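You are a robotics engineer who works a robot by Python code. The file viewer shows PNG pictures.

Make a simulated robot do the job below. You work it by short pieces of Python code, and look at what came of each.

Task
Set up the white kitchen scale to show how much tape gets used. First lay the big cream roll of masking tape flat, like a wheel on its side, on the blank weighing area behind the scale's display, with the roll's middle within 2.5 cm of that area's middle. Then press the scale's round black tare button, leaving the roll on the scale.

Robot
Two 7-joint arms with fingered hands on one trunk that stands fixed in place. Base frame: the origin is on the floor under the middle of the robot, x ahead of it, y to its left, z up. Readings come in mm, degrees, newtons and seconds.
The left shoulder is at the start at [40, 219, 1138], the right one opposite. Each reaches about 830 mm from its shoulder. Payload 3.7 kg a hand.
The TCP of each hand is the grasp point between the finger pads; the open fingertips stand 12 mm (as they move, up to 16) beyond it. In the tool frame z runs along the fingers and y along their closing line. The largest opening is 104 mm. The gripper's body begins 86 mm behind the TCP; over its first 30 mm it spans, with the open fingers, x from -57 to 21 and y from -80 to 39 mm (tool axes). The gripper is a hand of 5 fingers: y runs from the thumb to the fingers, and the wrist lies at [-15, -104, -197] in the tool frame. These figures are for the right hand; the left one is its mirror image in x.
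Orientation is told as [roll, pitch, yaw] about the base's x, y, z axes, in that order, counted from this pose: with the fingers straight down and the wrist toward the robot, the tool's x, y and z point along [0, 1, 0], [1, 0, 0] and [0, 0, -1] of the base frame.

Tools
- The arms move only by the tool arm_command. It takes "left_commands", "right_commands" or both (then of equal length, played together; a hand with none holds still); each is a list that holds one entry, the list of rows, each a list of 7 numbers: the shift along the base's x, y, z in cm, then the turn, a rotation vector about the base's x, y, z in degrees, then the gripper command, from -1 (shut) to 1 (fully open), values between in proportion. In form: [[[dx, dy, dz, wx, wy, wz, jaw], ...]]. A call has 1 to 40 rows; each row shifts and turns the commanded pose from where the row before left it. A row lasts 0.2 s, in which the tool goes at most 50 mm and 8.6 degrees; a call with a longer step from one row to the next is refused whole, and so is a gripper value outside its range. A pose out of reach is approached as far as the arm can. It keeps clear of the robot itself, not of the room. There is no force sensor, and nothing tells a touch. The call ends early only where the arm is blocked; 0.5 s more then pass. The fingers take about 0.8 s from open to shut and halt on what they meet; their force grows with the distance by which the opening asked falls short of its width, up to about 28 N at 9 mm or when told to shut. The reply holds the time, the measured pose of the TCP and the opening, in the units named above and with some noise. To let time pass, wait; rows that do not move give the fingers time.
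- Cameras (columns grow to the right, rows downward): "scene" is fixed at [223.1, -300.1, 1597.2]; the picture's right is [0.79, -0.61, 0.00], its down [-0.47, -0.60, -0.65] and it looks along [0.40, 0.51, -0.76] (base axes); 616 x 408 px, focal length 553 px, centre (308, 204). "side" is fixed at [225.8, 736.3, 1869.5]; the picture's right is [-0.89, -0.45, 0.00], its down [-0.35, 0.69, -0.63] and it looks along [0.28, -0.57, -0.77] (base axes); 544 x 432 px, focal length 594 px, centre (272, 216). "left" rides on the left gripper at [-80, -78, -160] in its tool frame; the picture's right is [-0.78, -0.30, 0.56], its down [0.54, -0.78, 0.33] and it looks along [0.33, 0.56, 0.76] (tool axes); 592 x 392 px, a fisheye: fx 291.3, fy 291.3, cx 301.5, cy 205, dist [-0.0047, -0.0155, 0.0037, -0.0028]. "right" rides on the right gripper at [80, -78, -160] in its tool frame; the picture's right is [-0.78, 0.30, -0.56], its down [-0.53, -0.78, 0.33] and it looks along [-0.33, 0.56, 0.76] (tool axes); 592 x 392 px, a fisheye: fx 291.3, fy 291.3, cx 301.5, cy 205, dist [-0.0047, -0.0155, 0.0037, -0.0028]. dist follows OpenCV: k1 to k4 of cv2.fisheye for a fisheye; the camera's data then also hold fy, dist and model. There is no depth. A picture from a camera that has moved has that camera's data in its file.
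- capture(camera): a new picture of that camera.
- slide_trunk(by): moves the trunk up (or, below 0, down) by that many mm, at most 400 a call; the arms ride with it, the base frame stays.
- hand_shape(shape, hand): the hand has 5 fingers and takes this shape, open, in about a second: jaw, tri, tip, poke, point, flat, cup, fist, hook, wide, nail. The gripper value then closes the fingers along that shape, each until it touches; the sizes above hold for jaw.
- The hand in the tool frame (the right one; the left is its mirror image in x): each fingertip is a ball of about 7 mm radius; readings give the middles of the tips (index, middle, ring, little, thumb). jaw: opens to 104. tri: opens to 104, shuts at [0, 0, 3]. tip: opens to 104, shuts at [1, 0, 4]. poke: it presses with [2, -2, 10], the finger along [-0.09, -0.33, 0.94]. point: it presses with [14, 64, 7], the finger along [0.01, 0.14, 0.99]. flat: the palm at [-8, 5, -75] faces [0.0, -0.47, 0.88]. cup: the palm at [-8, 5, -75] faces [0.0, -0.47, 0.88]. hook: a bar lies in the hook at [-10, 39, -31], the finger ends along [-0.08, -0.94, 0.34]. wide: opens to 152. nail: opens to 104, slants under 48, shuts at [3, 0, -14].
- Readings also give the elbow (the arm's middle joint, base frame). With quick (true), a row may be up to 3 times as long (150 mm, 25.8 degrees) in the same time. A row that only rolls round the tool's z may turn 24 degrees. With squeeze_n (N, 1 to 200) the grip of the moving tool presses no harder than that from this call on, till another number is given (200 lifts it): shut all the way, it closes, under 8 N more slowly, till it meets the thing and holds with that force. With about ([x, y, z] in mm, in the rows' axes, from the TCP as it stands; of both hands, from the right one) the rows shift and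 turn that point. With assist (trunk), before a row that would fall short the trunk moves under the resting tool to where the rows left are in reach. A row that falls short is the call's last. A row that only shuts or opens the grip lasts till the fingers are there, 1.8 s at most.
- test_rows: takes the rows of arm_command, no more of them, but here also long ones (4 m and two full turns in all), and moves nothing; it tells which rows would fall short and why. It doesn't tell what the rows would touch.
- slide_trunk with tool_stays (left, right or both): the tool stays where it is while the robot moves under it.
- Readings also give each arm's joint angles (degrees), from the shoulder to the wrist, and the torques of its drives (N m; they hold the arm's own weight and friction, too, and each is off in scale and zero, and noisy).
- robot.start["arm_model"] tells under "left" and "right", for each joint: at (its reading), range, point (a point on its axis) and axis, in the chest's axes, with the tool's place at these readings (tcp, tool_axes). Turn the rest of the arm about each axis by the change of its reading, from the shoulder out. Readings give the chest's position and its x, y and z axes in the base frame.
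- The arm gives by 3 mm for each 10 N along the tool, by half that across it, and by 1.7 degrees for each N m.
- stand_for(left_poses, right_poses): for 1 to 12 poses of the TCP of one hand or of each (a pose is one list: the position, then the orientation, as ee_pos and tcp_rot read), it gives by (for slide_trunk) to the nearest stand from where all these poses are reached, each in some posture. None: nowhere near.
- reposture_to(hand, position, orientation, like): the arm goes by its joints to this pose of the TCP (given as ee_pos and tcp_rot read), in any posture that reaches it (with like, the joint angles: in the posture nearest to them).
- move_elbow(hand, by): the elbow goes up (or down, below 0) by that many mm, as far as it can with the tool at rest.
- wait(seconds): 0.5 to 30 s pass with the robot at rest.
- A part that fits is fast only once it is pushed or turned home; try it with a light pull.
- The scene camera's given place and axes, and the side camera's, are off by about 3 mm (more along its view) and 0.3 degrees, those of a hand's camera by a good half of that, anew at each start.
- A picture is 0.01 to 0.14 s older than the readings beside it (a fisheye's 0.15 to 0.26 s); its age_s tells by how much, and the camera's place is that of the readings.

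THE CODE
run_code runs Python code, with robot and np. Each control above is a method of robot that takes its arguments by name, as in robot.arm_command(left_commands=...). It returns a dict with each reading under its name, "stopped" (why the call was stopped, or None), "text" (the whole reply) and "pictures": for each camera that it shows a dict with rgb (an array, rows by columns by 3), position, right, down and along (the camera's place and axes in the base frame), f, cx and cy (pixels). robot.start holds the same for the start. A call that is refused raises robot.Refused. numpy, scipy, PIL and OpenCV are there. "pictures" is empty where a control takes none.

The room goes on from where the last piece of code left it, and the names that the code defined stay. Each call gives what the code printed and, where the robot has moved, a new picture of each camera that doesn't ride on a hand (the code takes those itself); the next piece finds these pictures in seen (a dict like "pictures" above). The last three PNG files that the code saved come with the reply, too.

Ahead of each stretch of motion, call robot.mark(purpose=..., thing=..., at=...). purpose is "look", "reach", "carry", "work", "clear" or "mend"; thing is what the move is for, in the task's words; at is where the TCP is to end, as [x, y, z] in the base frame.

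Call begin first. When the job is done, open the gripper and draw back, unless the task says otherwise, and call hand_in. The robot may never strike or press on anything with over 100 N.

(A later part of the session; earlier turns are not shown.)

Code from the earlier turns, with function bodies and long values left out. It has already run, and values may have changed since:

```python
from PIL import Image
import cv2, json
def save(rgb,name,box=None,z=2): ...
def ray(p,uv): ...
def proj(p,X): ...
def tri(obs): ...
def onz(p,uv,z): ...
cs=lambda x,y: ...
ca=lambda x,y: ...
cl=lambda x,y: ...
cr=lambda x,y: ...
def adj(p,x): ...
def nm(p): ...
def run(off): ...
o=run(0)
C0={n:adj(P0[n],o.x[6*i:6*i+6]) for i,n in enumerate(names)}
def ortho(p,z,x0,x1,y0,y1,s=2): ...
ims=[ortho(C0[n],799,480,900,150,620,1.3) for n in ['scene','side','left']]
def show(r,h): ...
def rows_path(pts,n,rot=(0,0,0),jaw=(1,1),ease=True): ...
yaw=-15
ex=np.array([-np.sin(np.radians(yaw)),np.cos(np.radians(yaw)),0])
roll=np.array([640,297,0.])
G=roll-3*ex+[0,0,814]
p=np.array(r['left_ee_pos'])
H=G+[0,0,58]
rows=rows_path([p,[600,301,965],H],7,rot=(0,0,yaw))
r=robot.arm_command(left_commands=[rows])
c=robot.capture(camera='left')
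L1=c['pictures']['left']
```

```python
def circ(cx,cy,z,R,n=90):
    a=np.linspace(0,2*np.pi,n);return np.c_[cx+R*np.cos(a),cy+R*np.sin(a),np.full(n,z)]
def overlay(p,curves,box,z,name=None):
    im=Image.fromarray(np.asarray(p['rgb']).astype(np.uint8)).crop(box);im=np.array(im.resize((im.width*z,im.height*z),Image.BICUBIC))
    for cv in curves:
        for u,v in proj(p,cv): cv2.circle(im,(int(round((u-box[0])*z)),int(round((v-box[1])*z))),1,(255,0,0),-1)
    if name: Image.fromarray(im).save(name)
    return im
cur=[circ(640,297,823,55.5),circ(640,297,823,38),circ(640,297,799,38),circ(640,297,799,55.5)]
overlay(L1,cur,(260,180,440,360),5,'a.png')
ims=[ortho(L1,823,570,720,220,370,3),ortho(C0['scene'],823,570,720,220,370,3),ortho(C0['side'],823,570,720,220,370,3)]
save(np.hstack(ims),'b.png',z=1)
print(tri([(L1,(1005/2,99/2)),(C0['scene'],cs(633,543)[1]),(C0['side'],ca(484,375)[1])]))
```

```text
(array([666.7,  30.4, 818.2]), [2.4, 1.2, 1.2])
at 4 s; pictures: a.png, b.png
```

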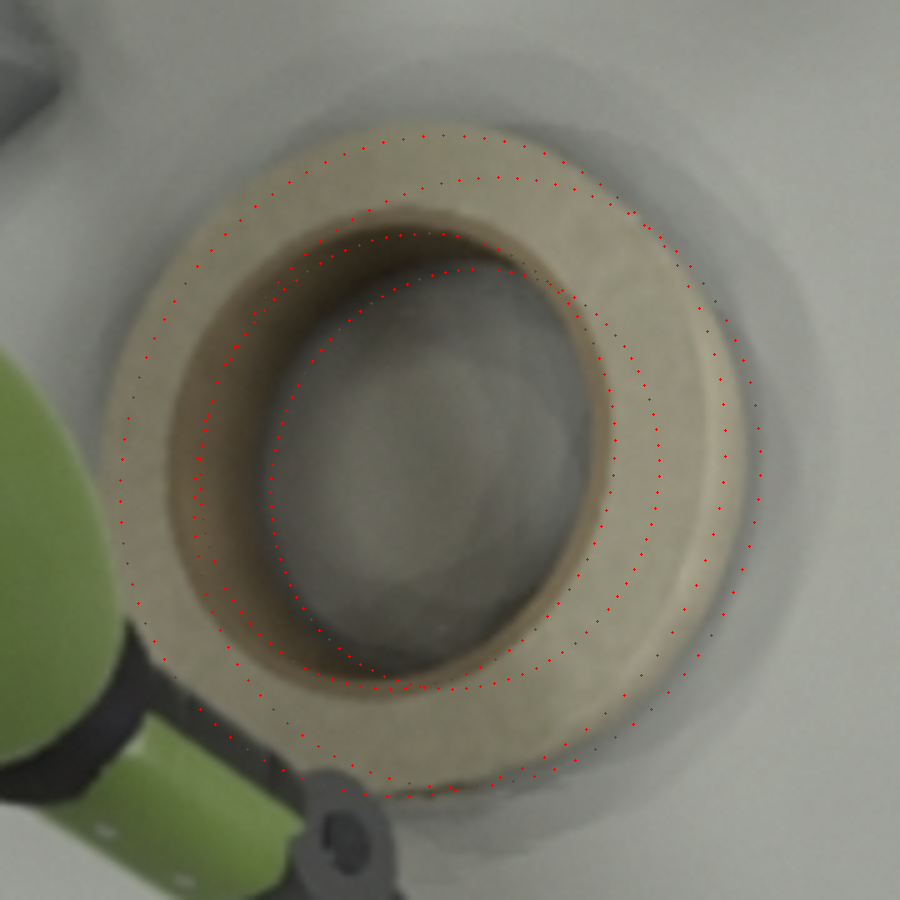

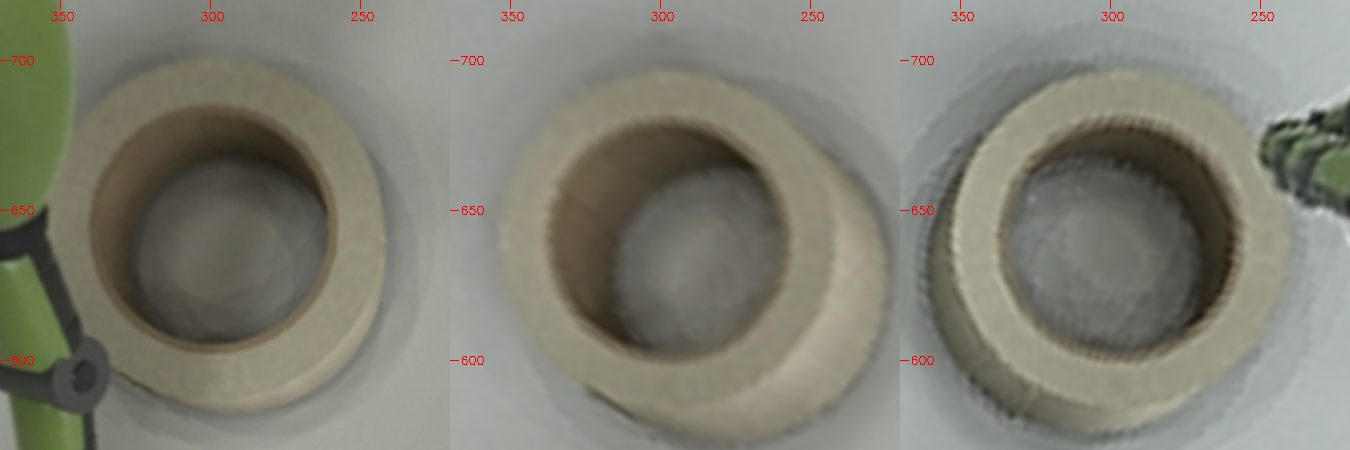

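```python
cmdL=H.copy()
roll=np.array([642,298,0.])
G=roll-3*ex+[0,0,812.5]
robot.mark(purpose='reach',thing='big cream roll of masking tape',at=[float(a) for a in G])
rows=rows_path([cmdL,G],4,jaw=(1,0.8))+[[0,0,0,0,0,0,0.28]]
r=robot.arm_command(left_commands=[rows],squeeze_n=18);show(r,'left');cmdL=G.copy()
c=robot.capture(camera='left');L2=c['pictures']['left'];save(L2['rgb'],'l.png')
```

```text
t 6.0 stopped None
  ee_pos [639.5, 293.3, 815.4]
  tcp_rot [0.0, 0.2, -14.8]
  width 107.2
  fingertips [[-5.6, 61.5, 0.9], [10.8, 57.7, 4.2], [27.8, 54.2, -0.4], [42.7, 52.1, -16.1], [-0.8, -61.9, 0.2]]
  joint angles [55.3, 39.6, -49.9, 67.9, 57.8, -56.9, 3.6]
  joint torques [20.89, 5.16, 5.33, 1.05, -0.29, 0.9, -0.09]
  elbow [255.6, 409.3, 1003.9]
  chest [2.8, -0.6, 1137.6]
at 6 s; pictures: scene, side, l.png
```

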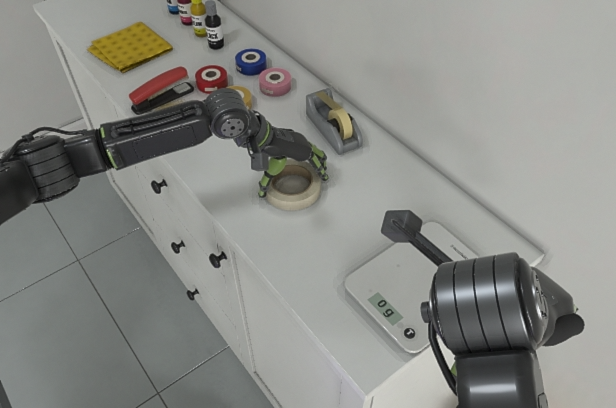

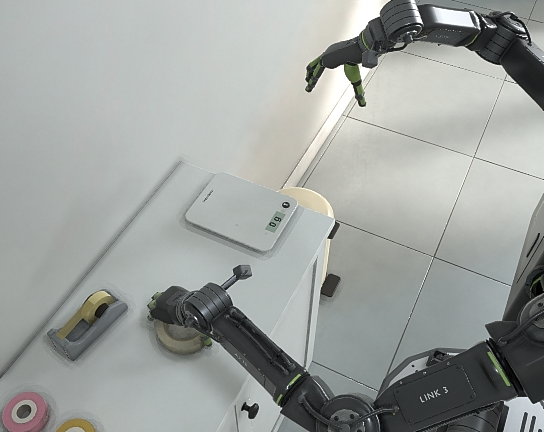

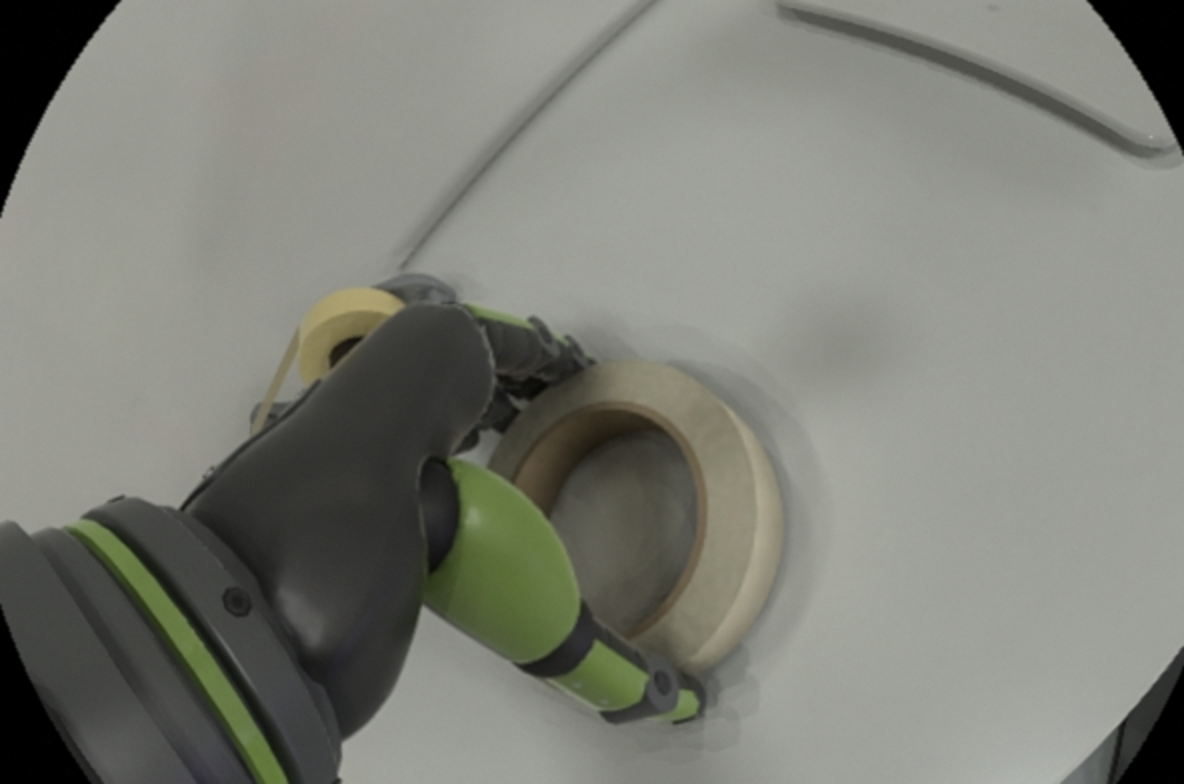

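```python
T=np.array([695,-17,0.])
robot.mark(purpose='carry',thing='big cream roll of masking tape',at=[694,-19,833])
A=cmdL+[2,-12,55]
rows=rows_path([cmdL,cmdL+[0,0,25],A],4,jaw=(0.28,0.28))
r=robot.arm_command(left_commands=[rows]);show(r,'left');cmdL=A.copy()
c=robot.capture(camera='left');L3=c['pictures']['left'];save(L3['rgb'],'l.png')
sc=robot.capture(camera='scene')['pictures']['scene'];save(sc['rgb'],'s.png',(230,90,390,230),6)
```

```text
t 7.5 stopped None
  ee_pos [642.3, 282.1, 868.4]
  tcp_rot [0.0, 0.2, -14.8]
  width 106.1
  fingertips [[-5.5, 60.4, 1.8], [10.4, 56.6, 4.3], [27.8, 54.2, -0.4], [42.7, 52.1, -16.1], [-0.8, -62.2, -0.2]]
  joint angles [60.0, 39.8, -49.0, 71.7, 57.7, -64.0, 6.5]
  joint torques [22.3, 4.95, 6.97, 1.87, -0.37, 1.35, -0.05]
  elbow [266.7, 407.1, 1025.1]
  chest [3.0, -0.0, 1138.0]
at 7 s; pictures: scene, side, l.png, s.png
```

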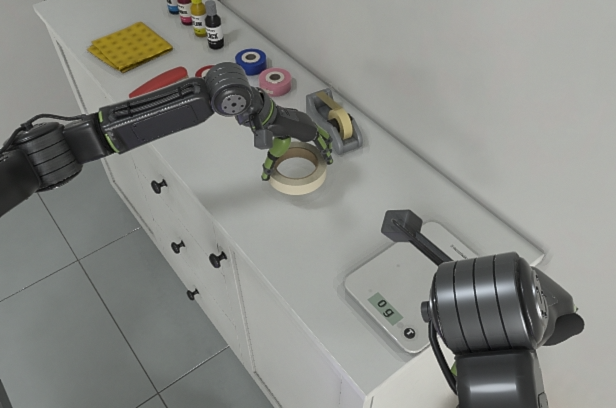

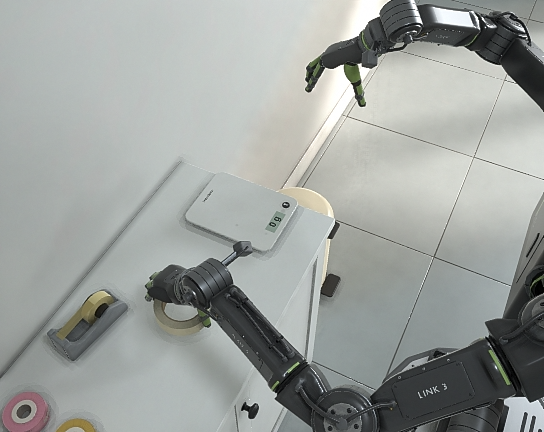

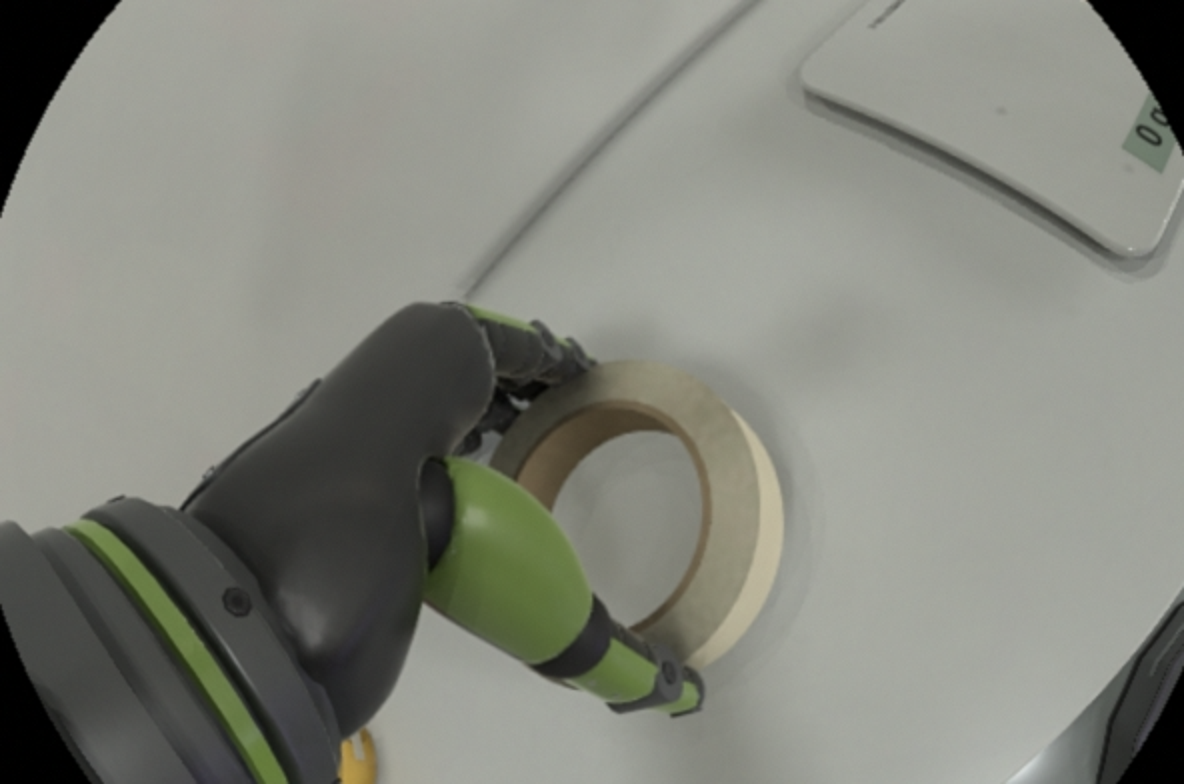

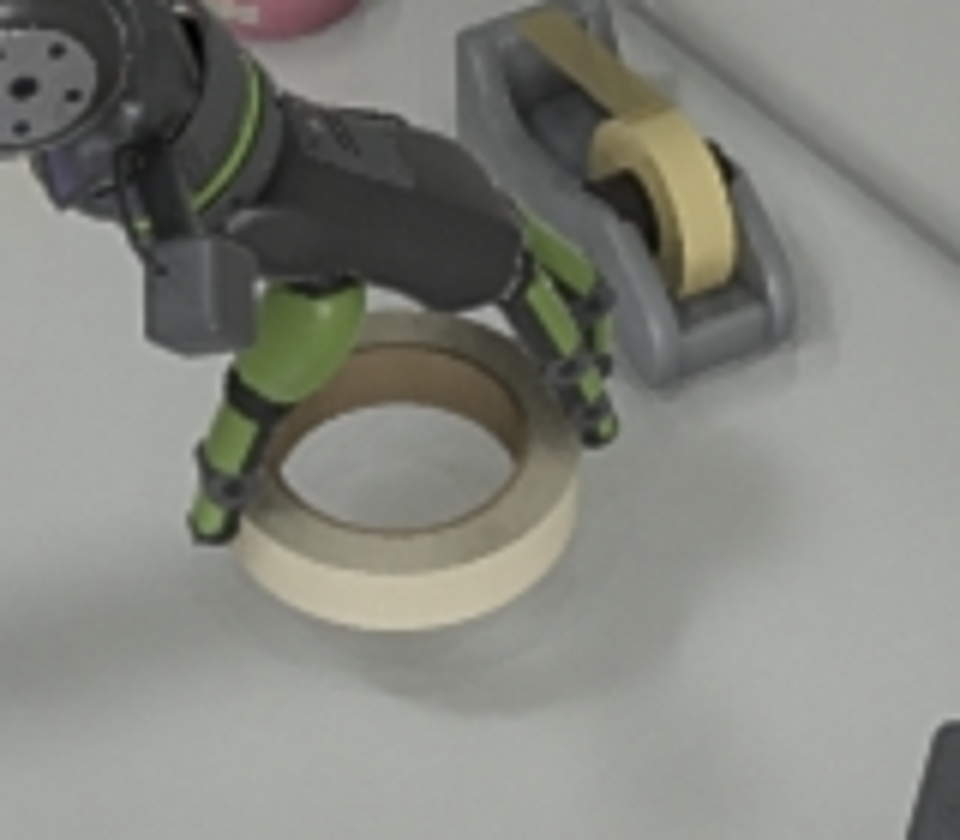

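```python
B=np.array([697,-16,848.])
rows=rows_path([cmdL,[668,160,880],[692,15,872],B],12,jaw=(0.28,0.28))
print(robot.test_rows(left_commands=[rows])['text'])
r=robot.arm_command(left_commands=[rows]);show(r,'left');cmdL=B.copy()
c=robot.capture(camera='left');L4=c['pictures']['left'];save(L4['rgb'],'l.png')
c=robot.capture(camera='right');R4=c['pictures']['right'];save(R4['rgb'],'r.png',(0,40,260,310),4)
```

```text
every row is in reach
left fingertips at the last pose, as now bent (base frame): [[752.0, -38.0, 847.0], [753.0, -21.0, 845.0], [755.0, -4.0, 849.0], [756.0, 10.0, 865.0], [635.0, -1.0, 849.0]]
t 11.0 stopped None
  ee_pos [694.9, -17.1, 848.8]
  tcp_rot [0.1, 0.3, -14.8]
  width 105.4
  fingertips [[-6.2, 58.9, 2.9], [11.1, 56.1, 5.4], [27.4, 52.0, 1.5], [42.7, 52.1, -16.1], [0.4, -62.9, -0.1]]
  joint angles [73.8, -4.1, -65.2, 34.3, 45.5, -55.8, 24.1]
  joint torques [26.67, 0.52, 3.73, 1.74, -0.48, 1.35, 0.0]
  elbow [345.9, 179.0, 1058.2]
  chest [3.4, -0.7, 1136.0]
at 11 s; pictures: scene, side, l.png, r.png
```

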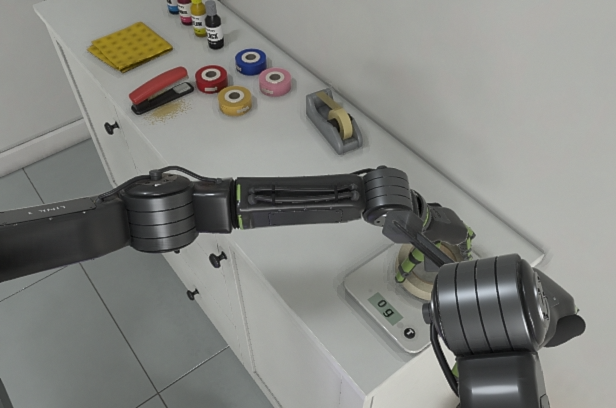

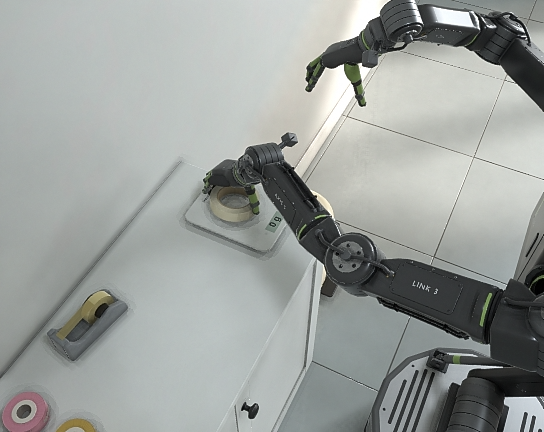

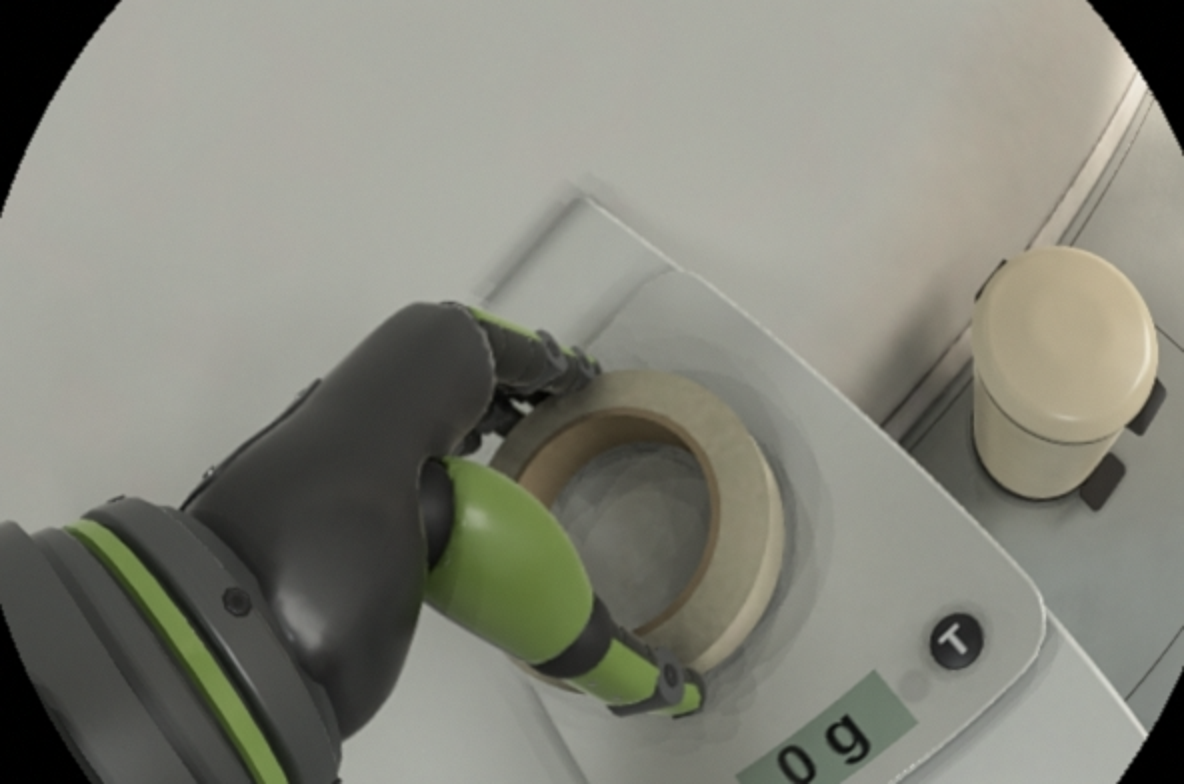

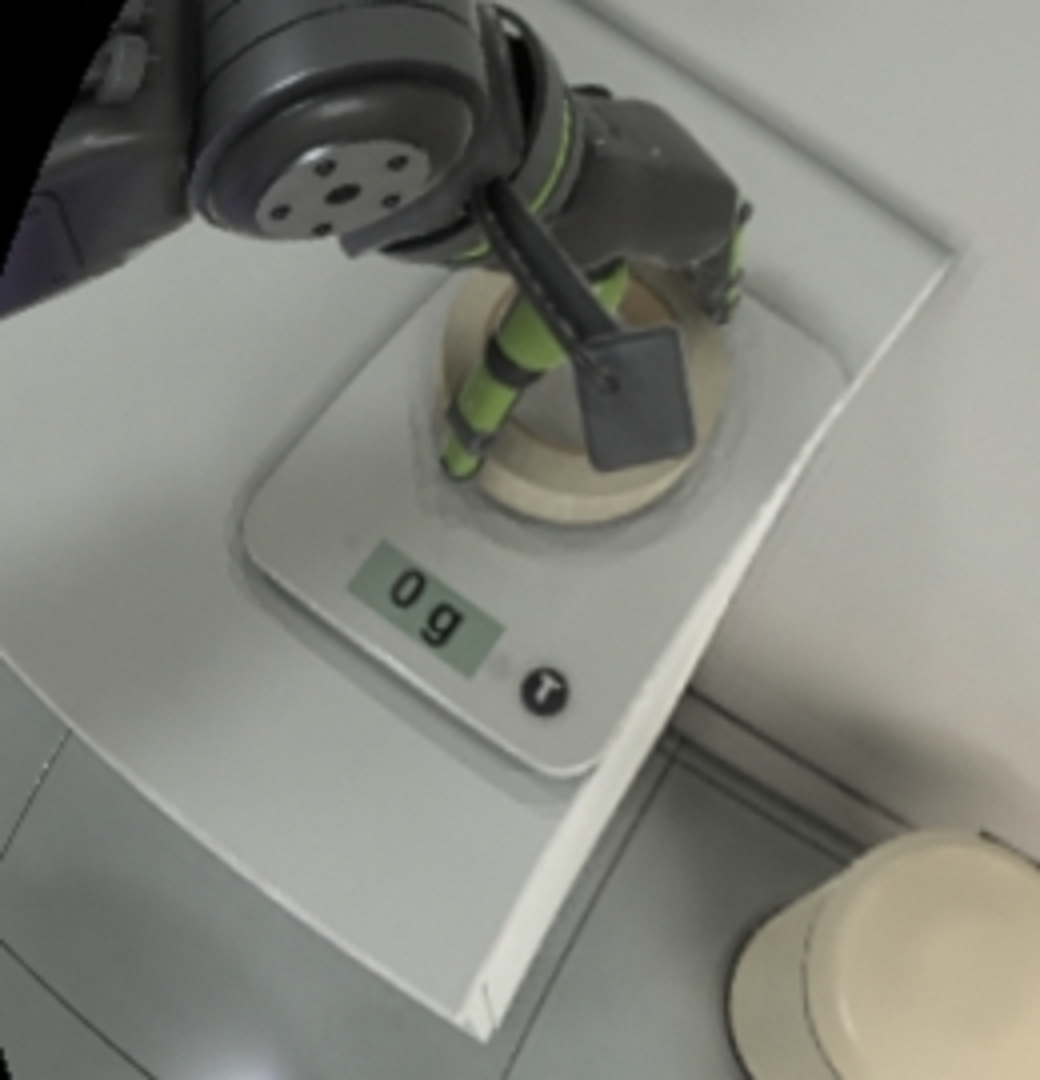

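```python
print('button',tri([(L4,(957/2,641/2)),(C0['scene'],cs(678,813)[1]),(C0['side'],ca(729,274)[1]),(C0['left'],cl(977,404)[1]),(C0['right'],cr(546,694)[1])]))
print('dispBR',tri([(L4,(875/2,670/2)),(C0['scene'],cs(654,749)[1]),(C0['side'],ca(681,305)[1]),(C0['left'],cl(925,413)[1]),(C0['right'],cr(508,630)[1])]))
rows=[[0,0,-0.7,0,0,0,0.28],[0,0,-0.5,0,0,0,0.28],[0,0,-0.3,0,0,0,0.28]]
r=robot.arm_command(left_commands=[rows]);show(r,'left');cmdL=cmdL+[0,0,-15]
c=robot.capture(camera='left');L5=c['pictures']['left'];save(L5['rgb'],'l.png')
c=robot.capture(camera='right');R5=c['pictures']['right'];save(R5['rgb'],'r.png',(0,40,260,310),4)
```

```text
button (array([592.8, -71.9, 818. ]), [2.2, 0.8, 1.0, 0.5, 0.7])
dispBR (array([604.6, -46.5, 817.7]), [1.8, 0.6, 0.3, 0.7, 0.6])
t 11.9 stopped None
  ee_pos [696.5, -16.5, 837.2]
  tcp_rot [-0.3, -0.3, -15.0]
  width 104.9
  fingertips [[-5.6, 59.5, 1.2], [11.1, 56.1, 5.4], [27.4, 52.0, 1.5], [42.7, 52.1, -16.1], [0.4, -62.9, -0.1]]
  joint angles [74.5, -4.1, -71.8, 32.5, 50.8, -52.1, 25.3]
  joint torques [21.84, 1.51, 1.99, 0.77, -0.53, 0.51, -0.09]
  elbow [346.9, 178.3, 1062.1]
  chest [2.1, -0.8, 1136.6]
at 12 s; pictures: scene, side, l.png, r.png
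```

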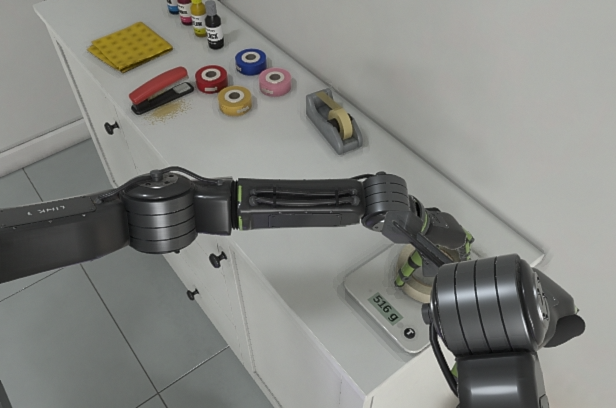

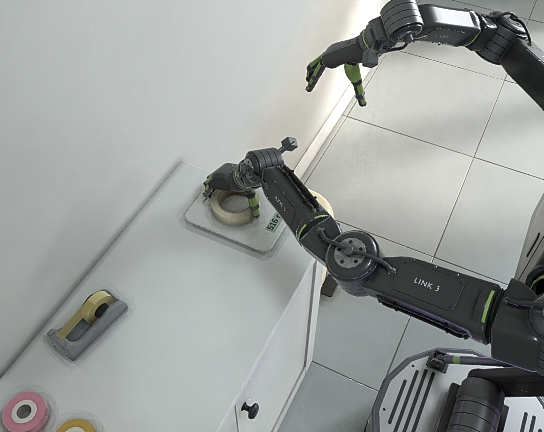

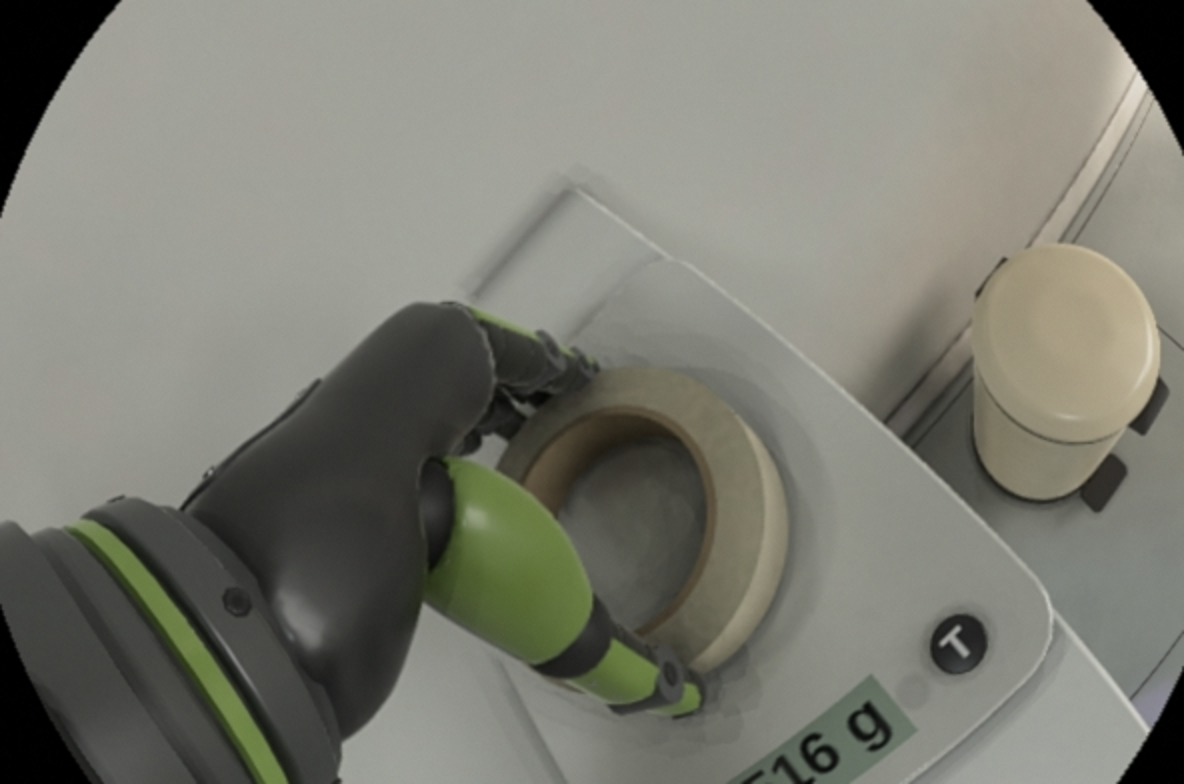

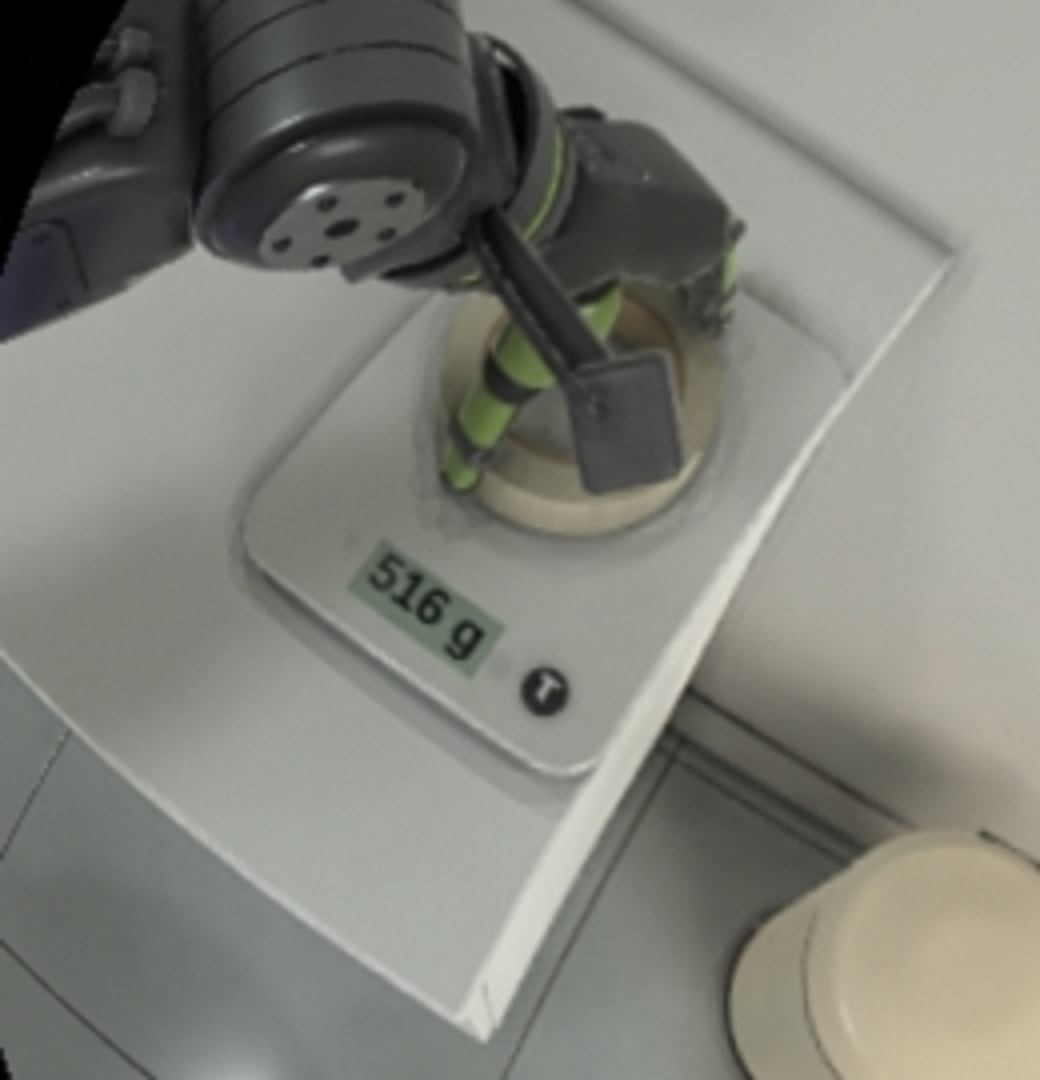

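```python
E=np.array([590,220,985.])
robot.mark(purpose='clear',thing='big cream roll of masking tape',at=[float(a) for a in E])
rows=[[0,0,0,0,0,0,0.85]]+rows_path([cmdL,cmdL+[0,0,40],cmdL+[-20,45,95],E],11,jaw=(0.85,0.85))
print(robot.test_rows(left_commands=[rows])['text'])
r=robot.arm_command(left_commands=[rows]);show(r,'left');cmdL=E.copy()
L6=robot.capture(camera='left')['pictures']['left']
R6=robot.capture(camera='right')['pictures']['right'];save(R6['rgb'],'r.png',(0,40,260,310),4)
A6=robot.capture(camera='side')['pictures']['side'];A6=adj(A6,o.x[6:12])
ims=[ortho(p,z,540,820,-130,100,2) for z in (818,842) for p in (A6,L6,R6)]
save(np.vstack([np.hstack(ims[:3]),np.hstack(ims[3:])]),'b.png',z=1)
```

```text
every row is in reach
left fingertips at the last pose, as now bent (base frame): [[644.0, 198.0, 984.0], [645.0, 216.0, 981.0], [645.0, 232.0, 985.0], [649.0, 247.0, 1002.0], [527.0, 236.0, 986.0]]
t 16.2 stopped None
  ee_pos [587.5, 217.9, 987.6]
  tcp_rot [-0.1, 0.1, -14.9]
  width 140.2
  fingertips [[-6.4, 77.4, -9.9], [10.9, 76.9, -7.7], [27.6, 77.5, -12.0], [43.6, 73.6, -32.0], [-0.1, -77.6, -10.2]]
  joint angles [78.1, 46.3, -64.1, 92.1, 65.2, -74.3, 27.5]
  joint torques [21.4, 2.71, 7.82, -0.44, -0.7, 1.07, -0.02]
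  elbow [268.4, 436.4, 1099.7]
  chest [2.4, -0.5, 1139.0]
at 16 s; pictures: scene, side, r.png, b.png
```

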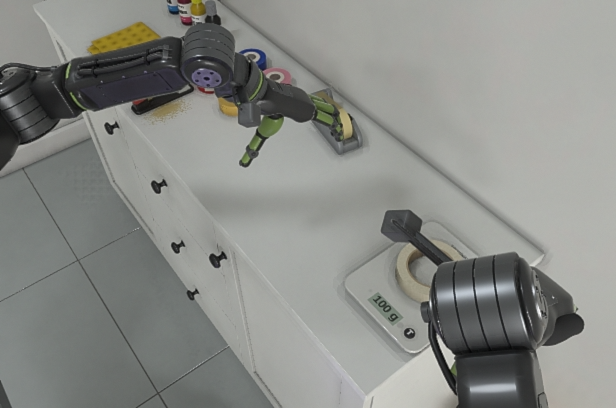

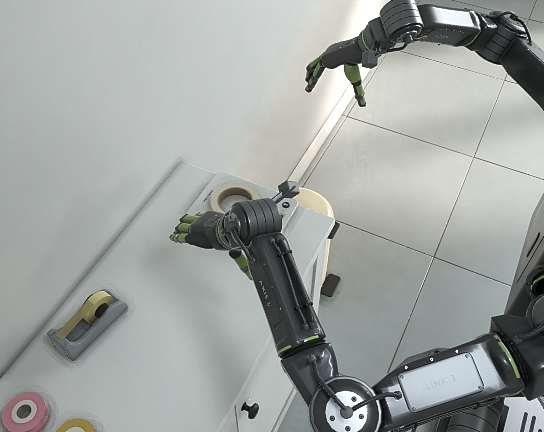

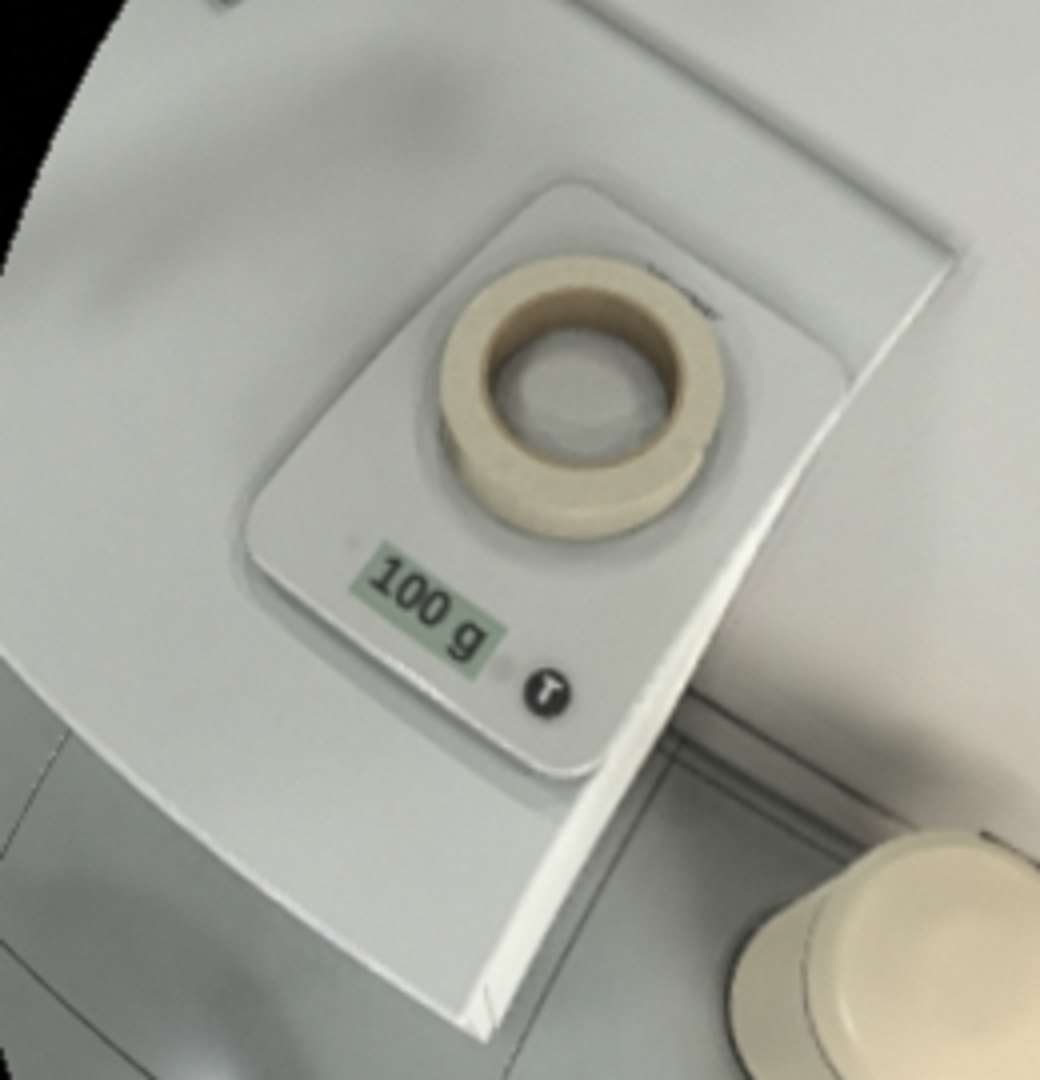

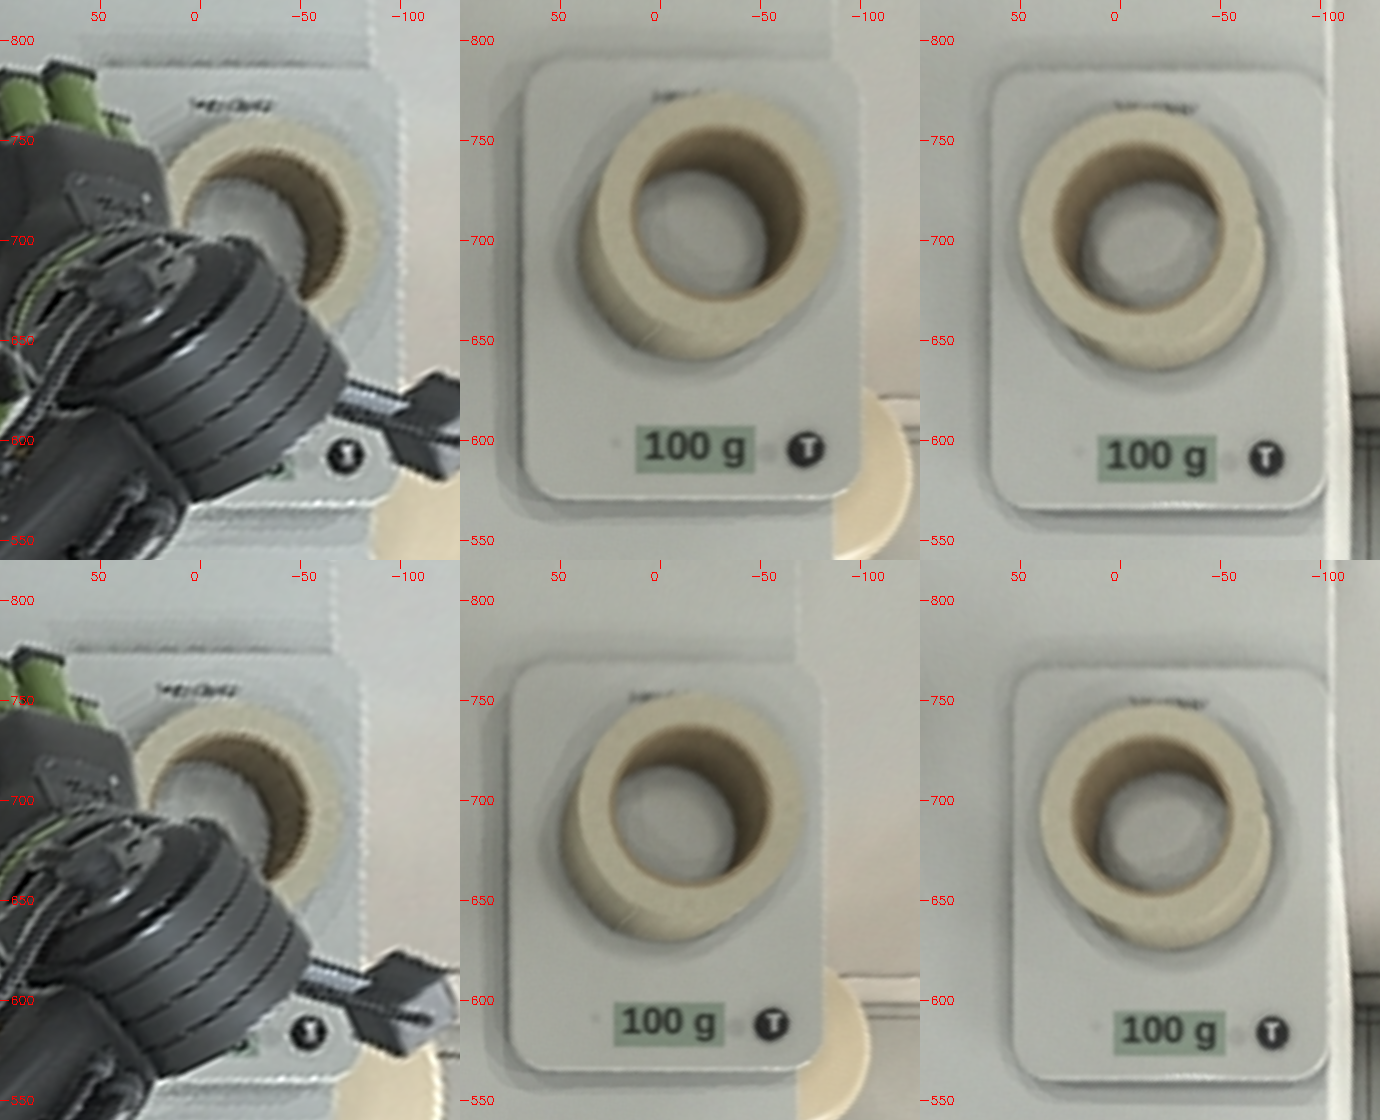

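```python
btn=np.array([592.5,-72,818.])
Pp=btn+[2,-2,10]
robot.mark(purpose='reach',thing="scale's round black tare button",at=[float(a) for a in Pp])
r=robot.hand_shape(shape='poke',hand='right');show(r,'right')
p=np.array(r['right_ee_pos'])
Hh=Pp+[0,0,22]
rows=rows_path([p,[583,-100,930],Hh],9)
print(robot.test_rows(right_commands=[rows])['text'])
r=robot.arm_command(right_commands=[rows]);show(r,'right');cmdR=Hh.copy()
R7=robot.capture(camera='right')['pictures']['right'];save(R7['rgb'],'r.png')
L7=robot.capture(camera='left')['pictures']['left'];save(L7['rgb'],'l.png')
```

```text
t 17.8 stopped None
  ee_pos [544.6, -203.5, 1062.9]
  tcp_rot [0.0, 0.2, 0.0]
  width 0.0
  fingertips [[2.7, 2.4, 3.9], [-9.0, -3.2, -44.7], [-24.9, -7.0, -48.9], [-38.6, -9.4, -56.0], [11.1, 1.6, -37.9]]
  joint angles [88.8, 45.4, -65.2, 101.8, -116.1, 91.2, -129.6]
  joint torques [12.81, 1.09, 7.6, 0.5, -0.35, -0.29, -0.07]
  elbow [275.1, -432.9, 1143.4]
  chest [2.4, -0.6, 1139.0]
every row is in reach
right fingertips at the last pose, as now bent (base frame): [[597.0, -71.0, 847.0], [591.0, -83.0, 896.0], [587.0, -99.0, 900.0], [585.0, -112.0, 907.0], [595.0, -63.0, 889.0]]
t 20.9 stopped None
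  ee_pos [595.8, -74.6, 850.0]
  tcp_rot [-0.1, 0.2, 0.0]
  width 0.0
  fingertips [[2.8, -1.2, 3.4], [-9.6, -2.6, -47.0], [-24.9, -6.7, -55.0], [-37.5, -7.7, -62.1], [5.9, -3.8, -40.4]]
  joint angles [71.7, 24.4, -79.2, 85.7, -139.6, 73.7, -116.1]
  joint torques [14.55, 0.96, 7.85, 3.66, -0.35, -0.32, 0.0]
  elbow [321.1, -334.8, 1046.4]
  chest [3.6, 0.9, 1136.9]
at 21 s; pictures: scene, side, r.png, l.png
```

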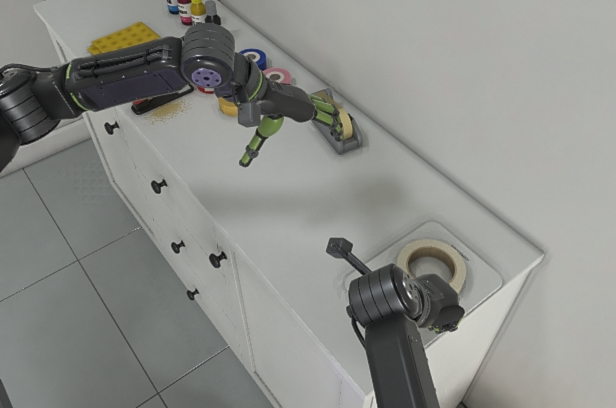

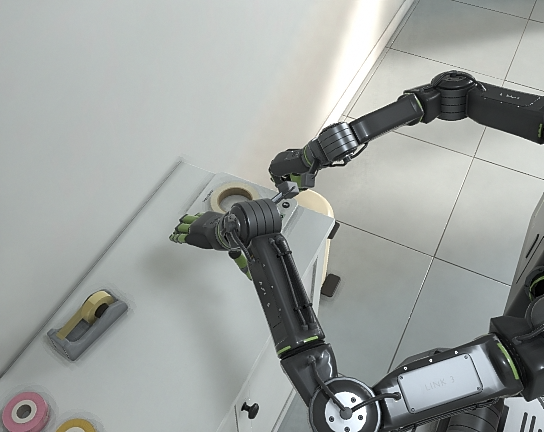

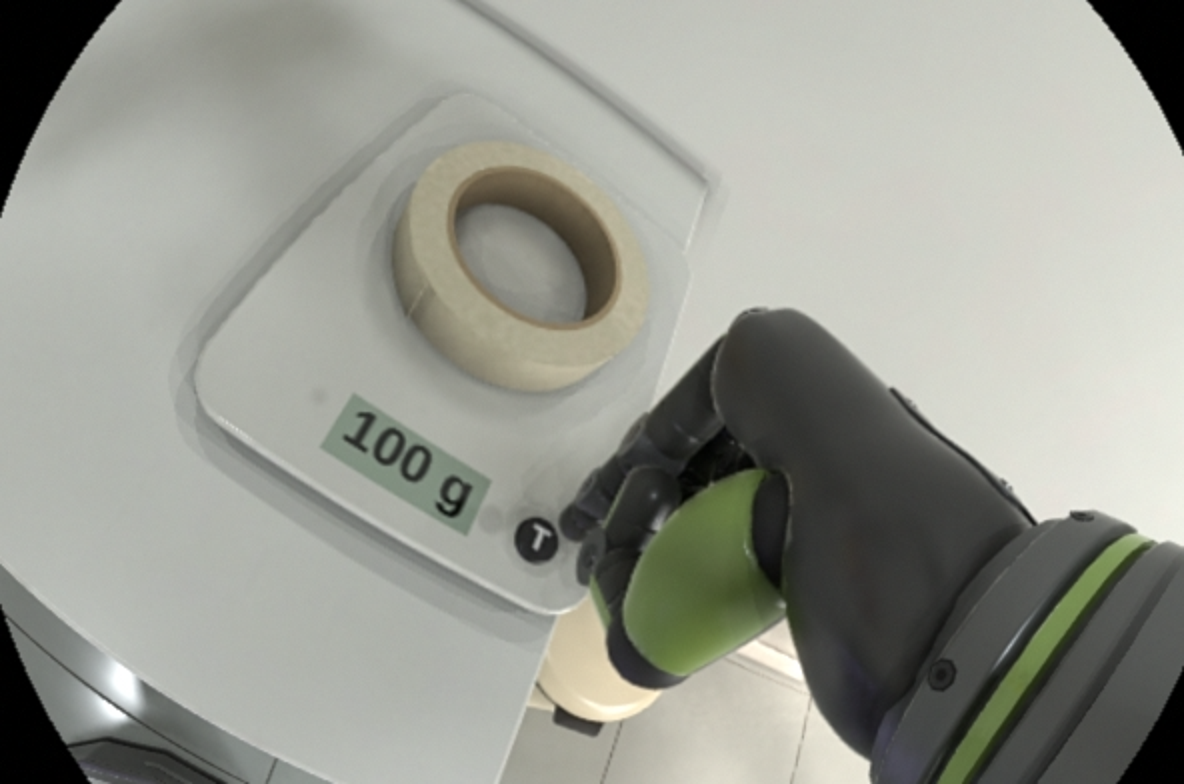

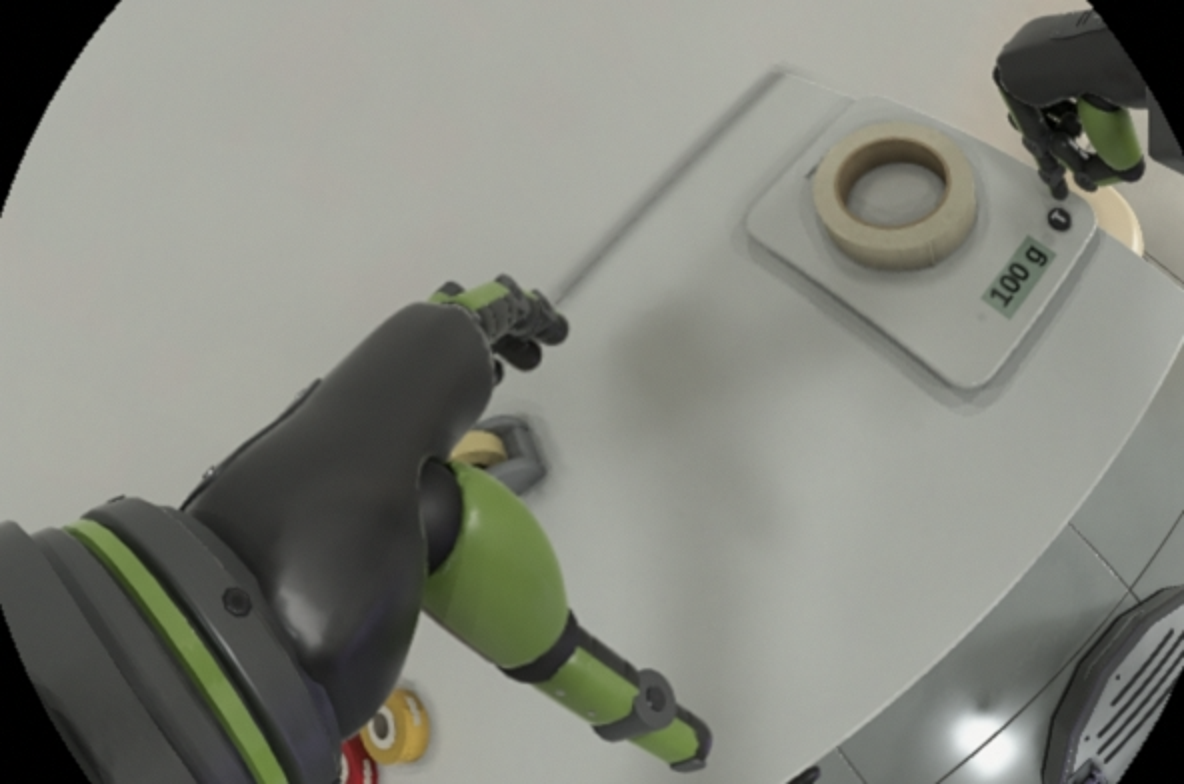

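```python
print('btn from R7',onz(R7,(536.5/2,540/2),818.5),'L7',onz(L7,(1059/2,218.5/2),818.5))
print(tri([(R7,(536.5/2,540/2)),(L7,(1059/2,218.5/2)),(L4,(957/2,641/2)),(C0['right'],cr(546,694)[1])]))
tip=np.array([595.8-1.2,-74.6+2.8,850-3.4])
line=np.array([tip-[0,0,d] for d in range(0,30,4)])
a=overlay(R7,[line],(240,230,320,300),8);b=overlay(L7,[line],(490,65,570,135),8)
save(np.hstack([a,b]),'a.png',z=1)
```

```text
btn from R7 [591.47308366 -72.44595314 818.5       ] L7 [595.76170792 -72.11525449 818.5       ]
(array([593.7, -71.9, 817.9]), [2.1, 2.1, 1.4, 1.5])
at 21 s; pictures: a.png
```

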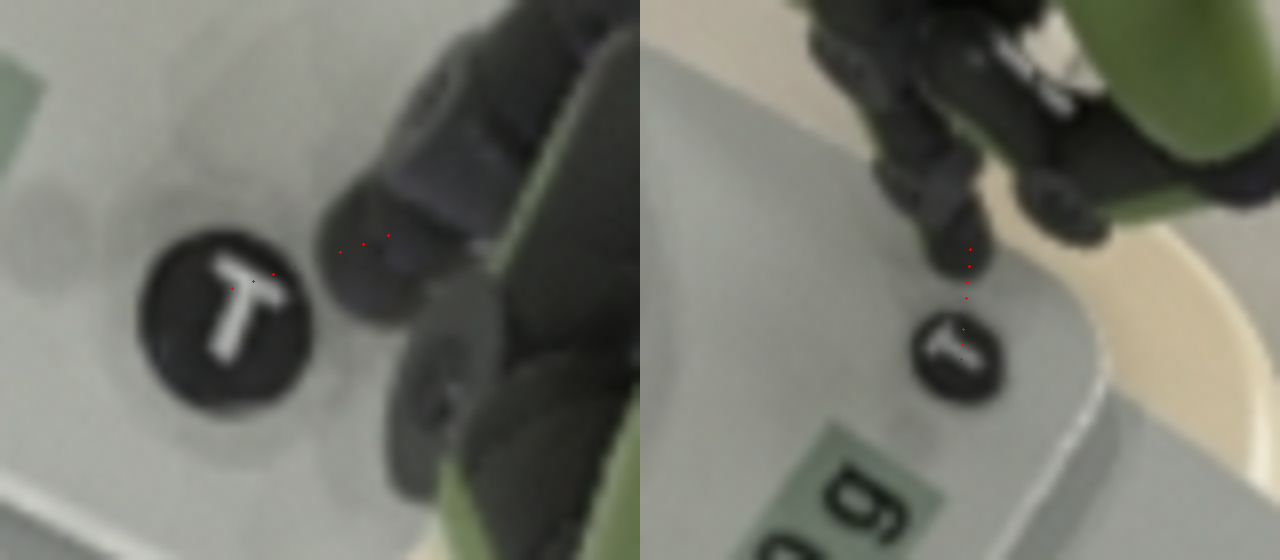

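```python
robot.mark(purpose='work',thing="scale's round black tare button",at=[593.5,-74,826])
rows=[[-0.1,0,-1.1,0,0,0,1],[0,0,-0.7,0,0,0,1],[0,0,-0.4,0,0,0,1],[0,0,-0.2,0,0,0,1]]
r=robot.arm_command(right_commands=[rows]);show(r,'right');cmdR=cmdR+[-1,0,-24]
R8=robot.capture(camera='right')['pictures']['right'];save(R8['rgb'],'r.png',(130,150,360,330),4)
L8=robot.capture(camera='left')['pictures']['left'];save(L8['rgb'],'l.png',(440,40,592,180),6)
```

```text
t 22.1 stopped None
  ee_pos [593.1, -72.9, 829.0]
  tcp_rot [0.1, 0.1, 0.0]
  width 0.0
  fingertips [[2.2, -0.4, 3.3], [-9.6, -2.6, -47.0], [-24.9, -6.7, -55.0], [-37.5, -7.7, -62.1], [5.9, -3.8, -40.4]]
  joint angles [69.7, 24.3, -80.3, 84.9, -141.5, 71.4, -115.1]
  joint torques [12.23, 1.02, 5.3, 2.13, -0.1, 0.14, -0.11]
  elbow [317.6, -330.1, 1037.6]
  chest [2.8, 0.7, 1136.7]
at 22 s; pictures: scene, side, r.png, l.png
```

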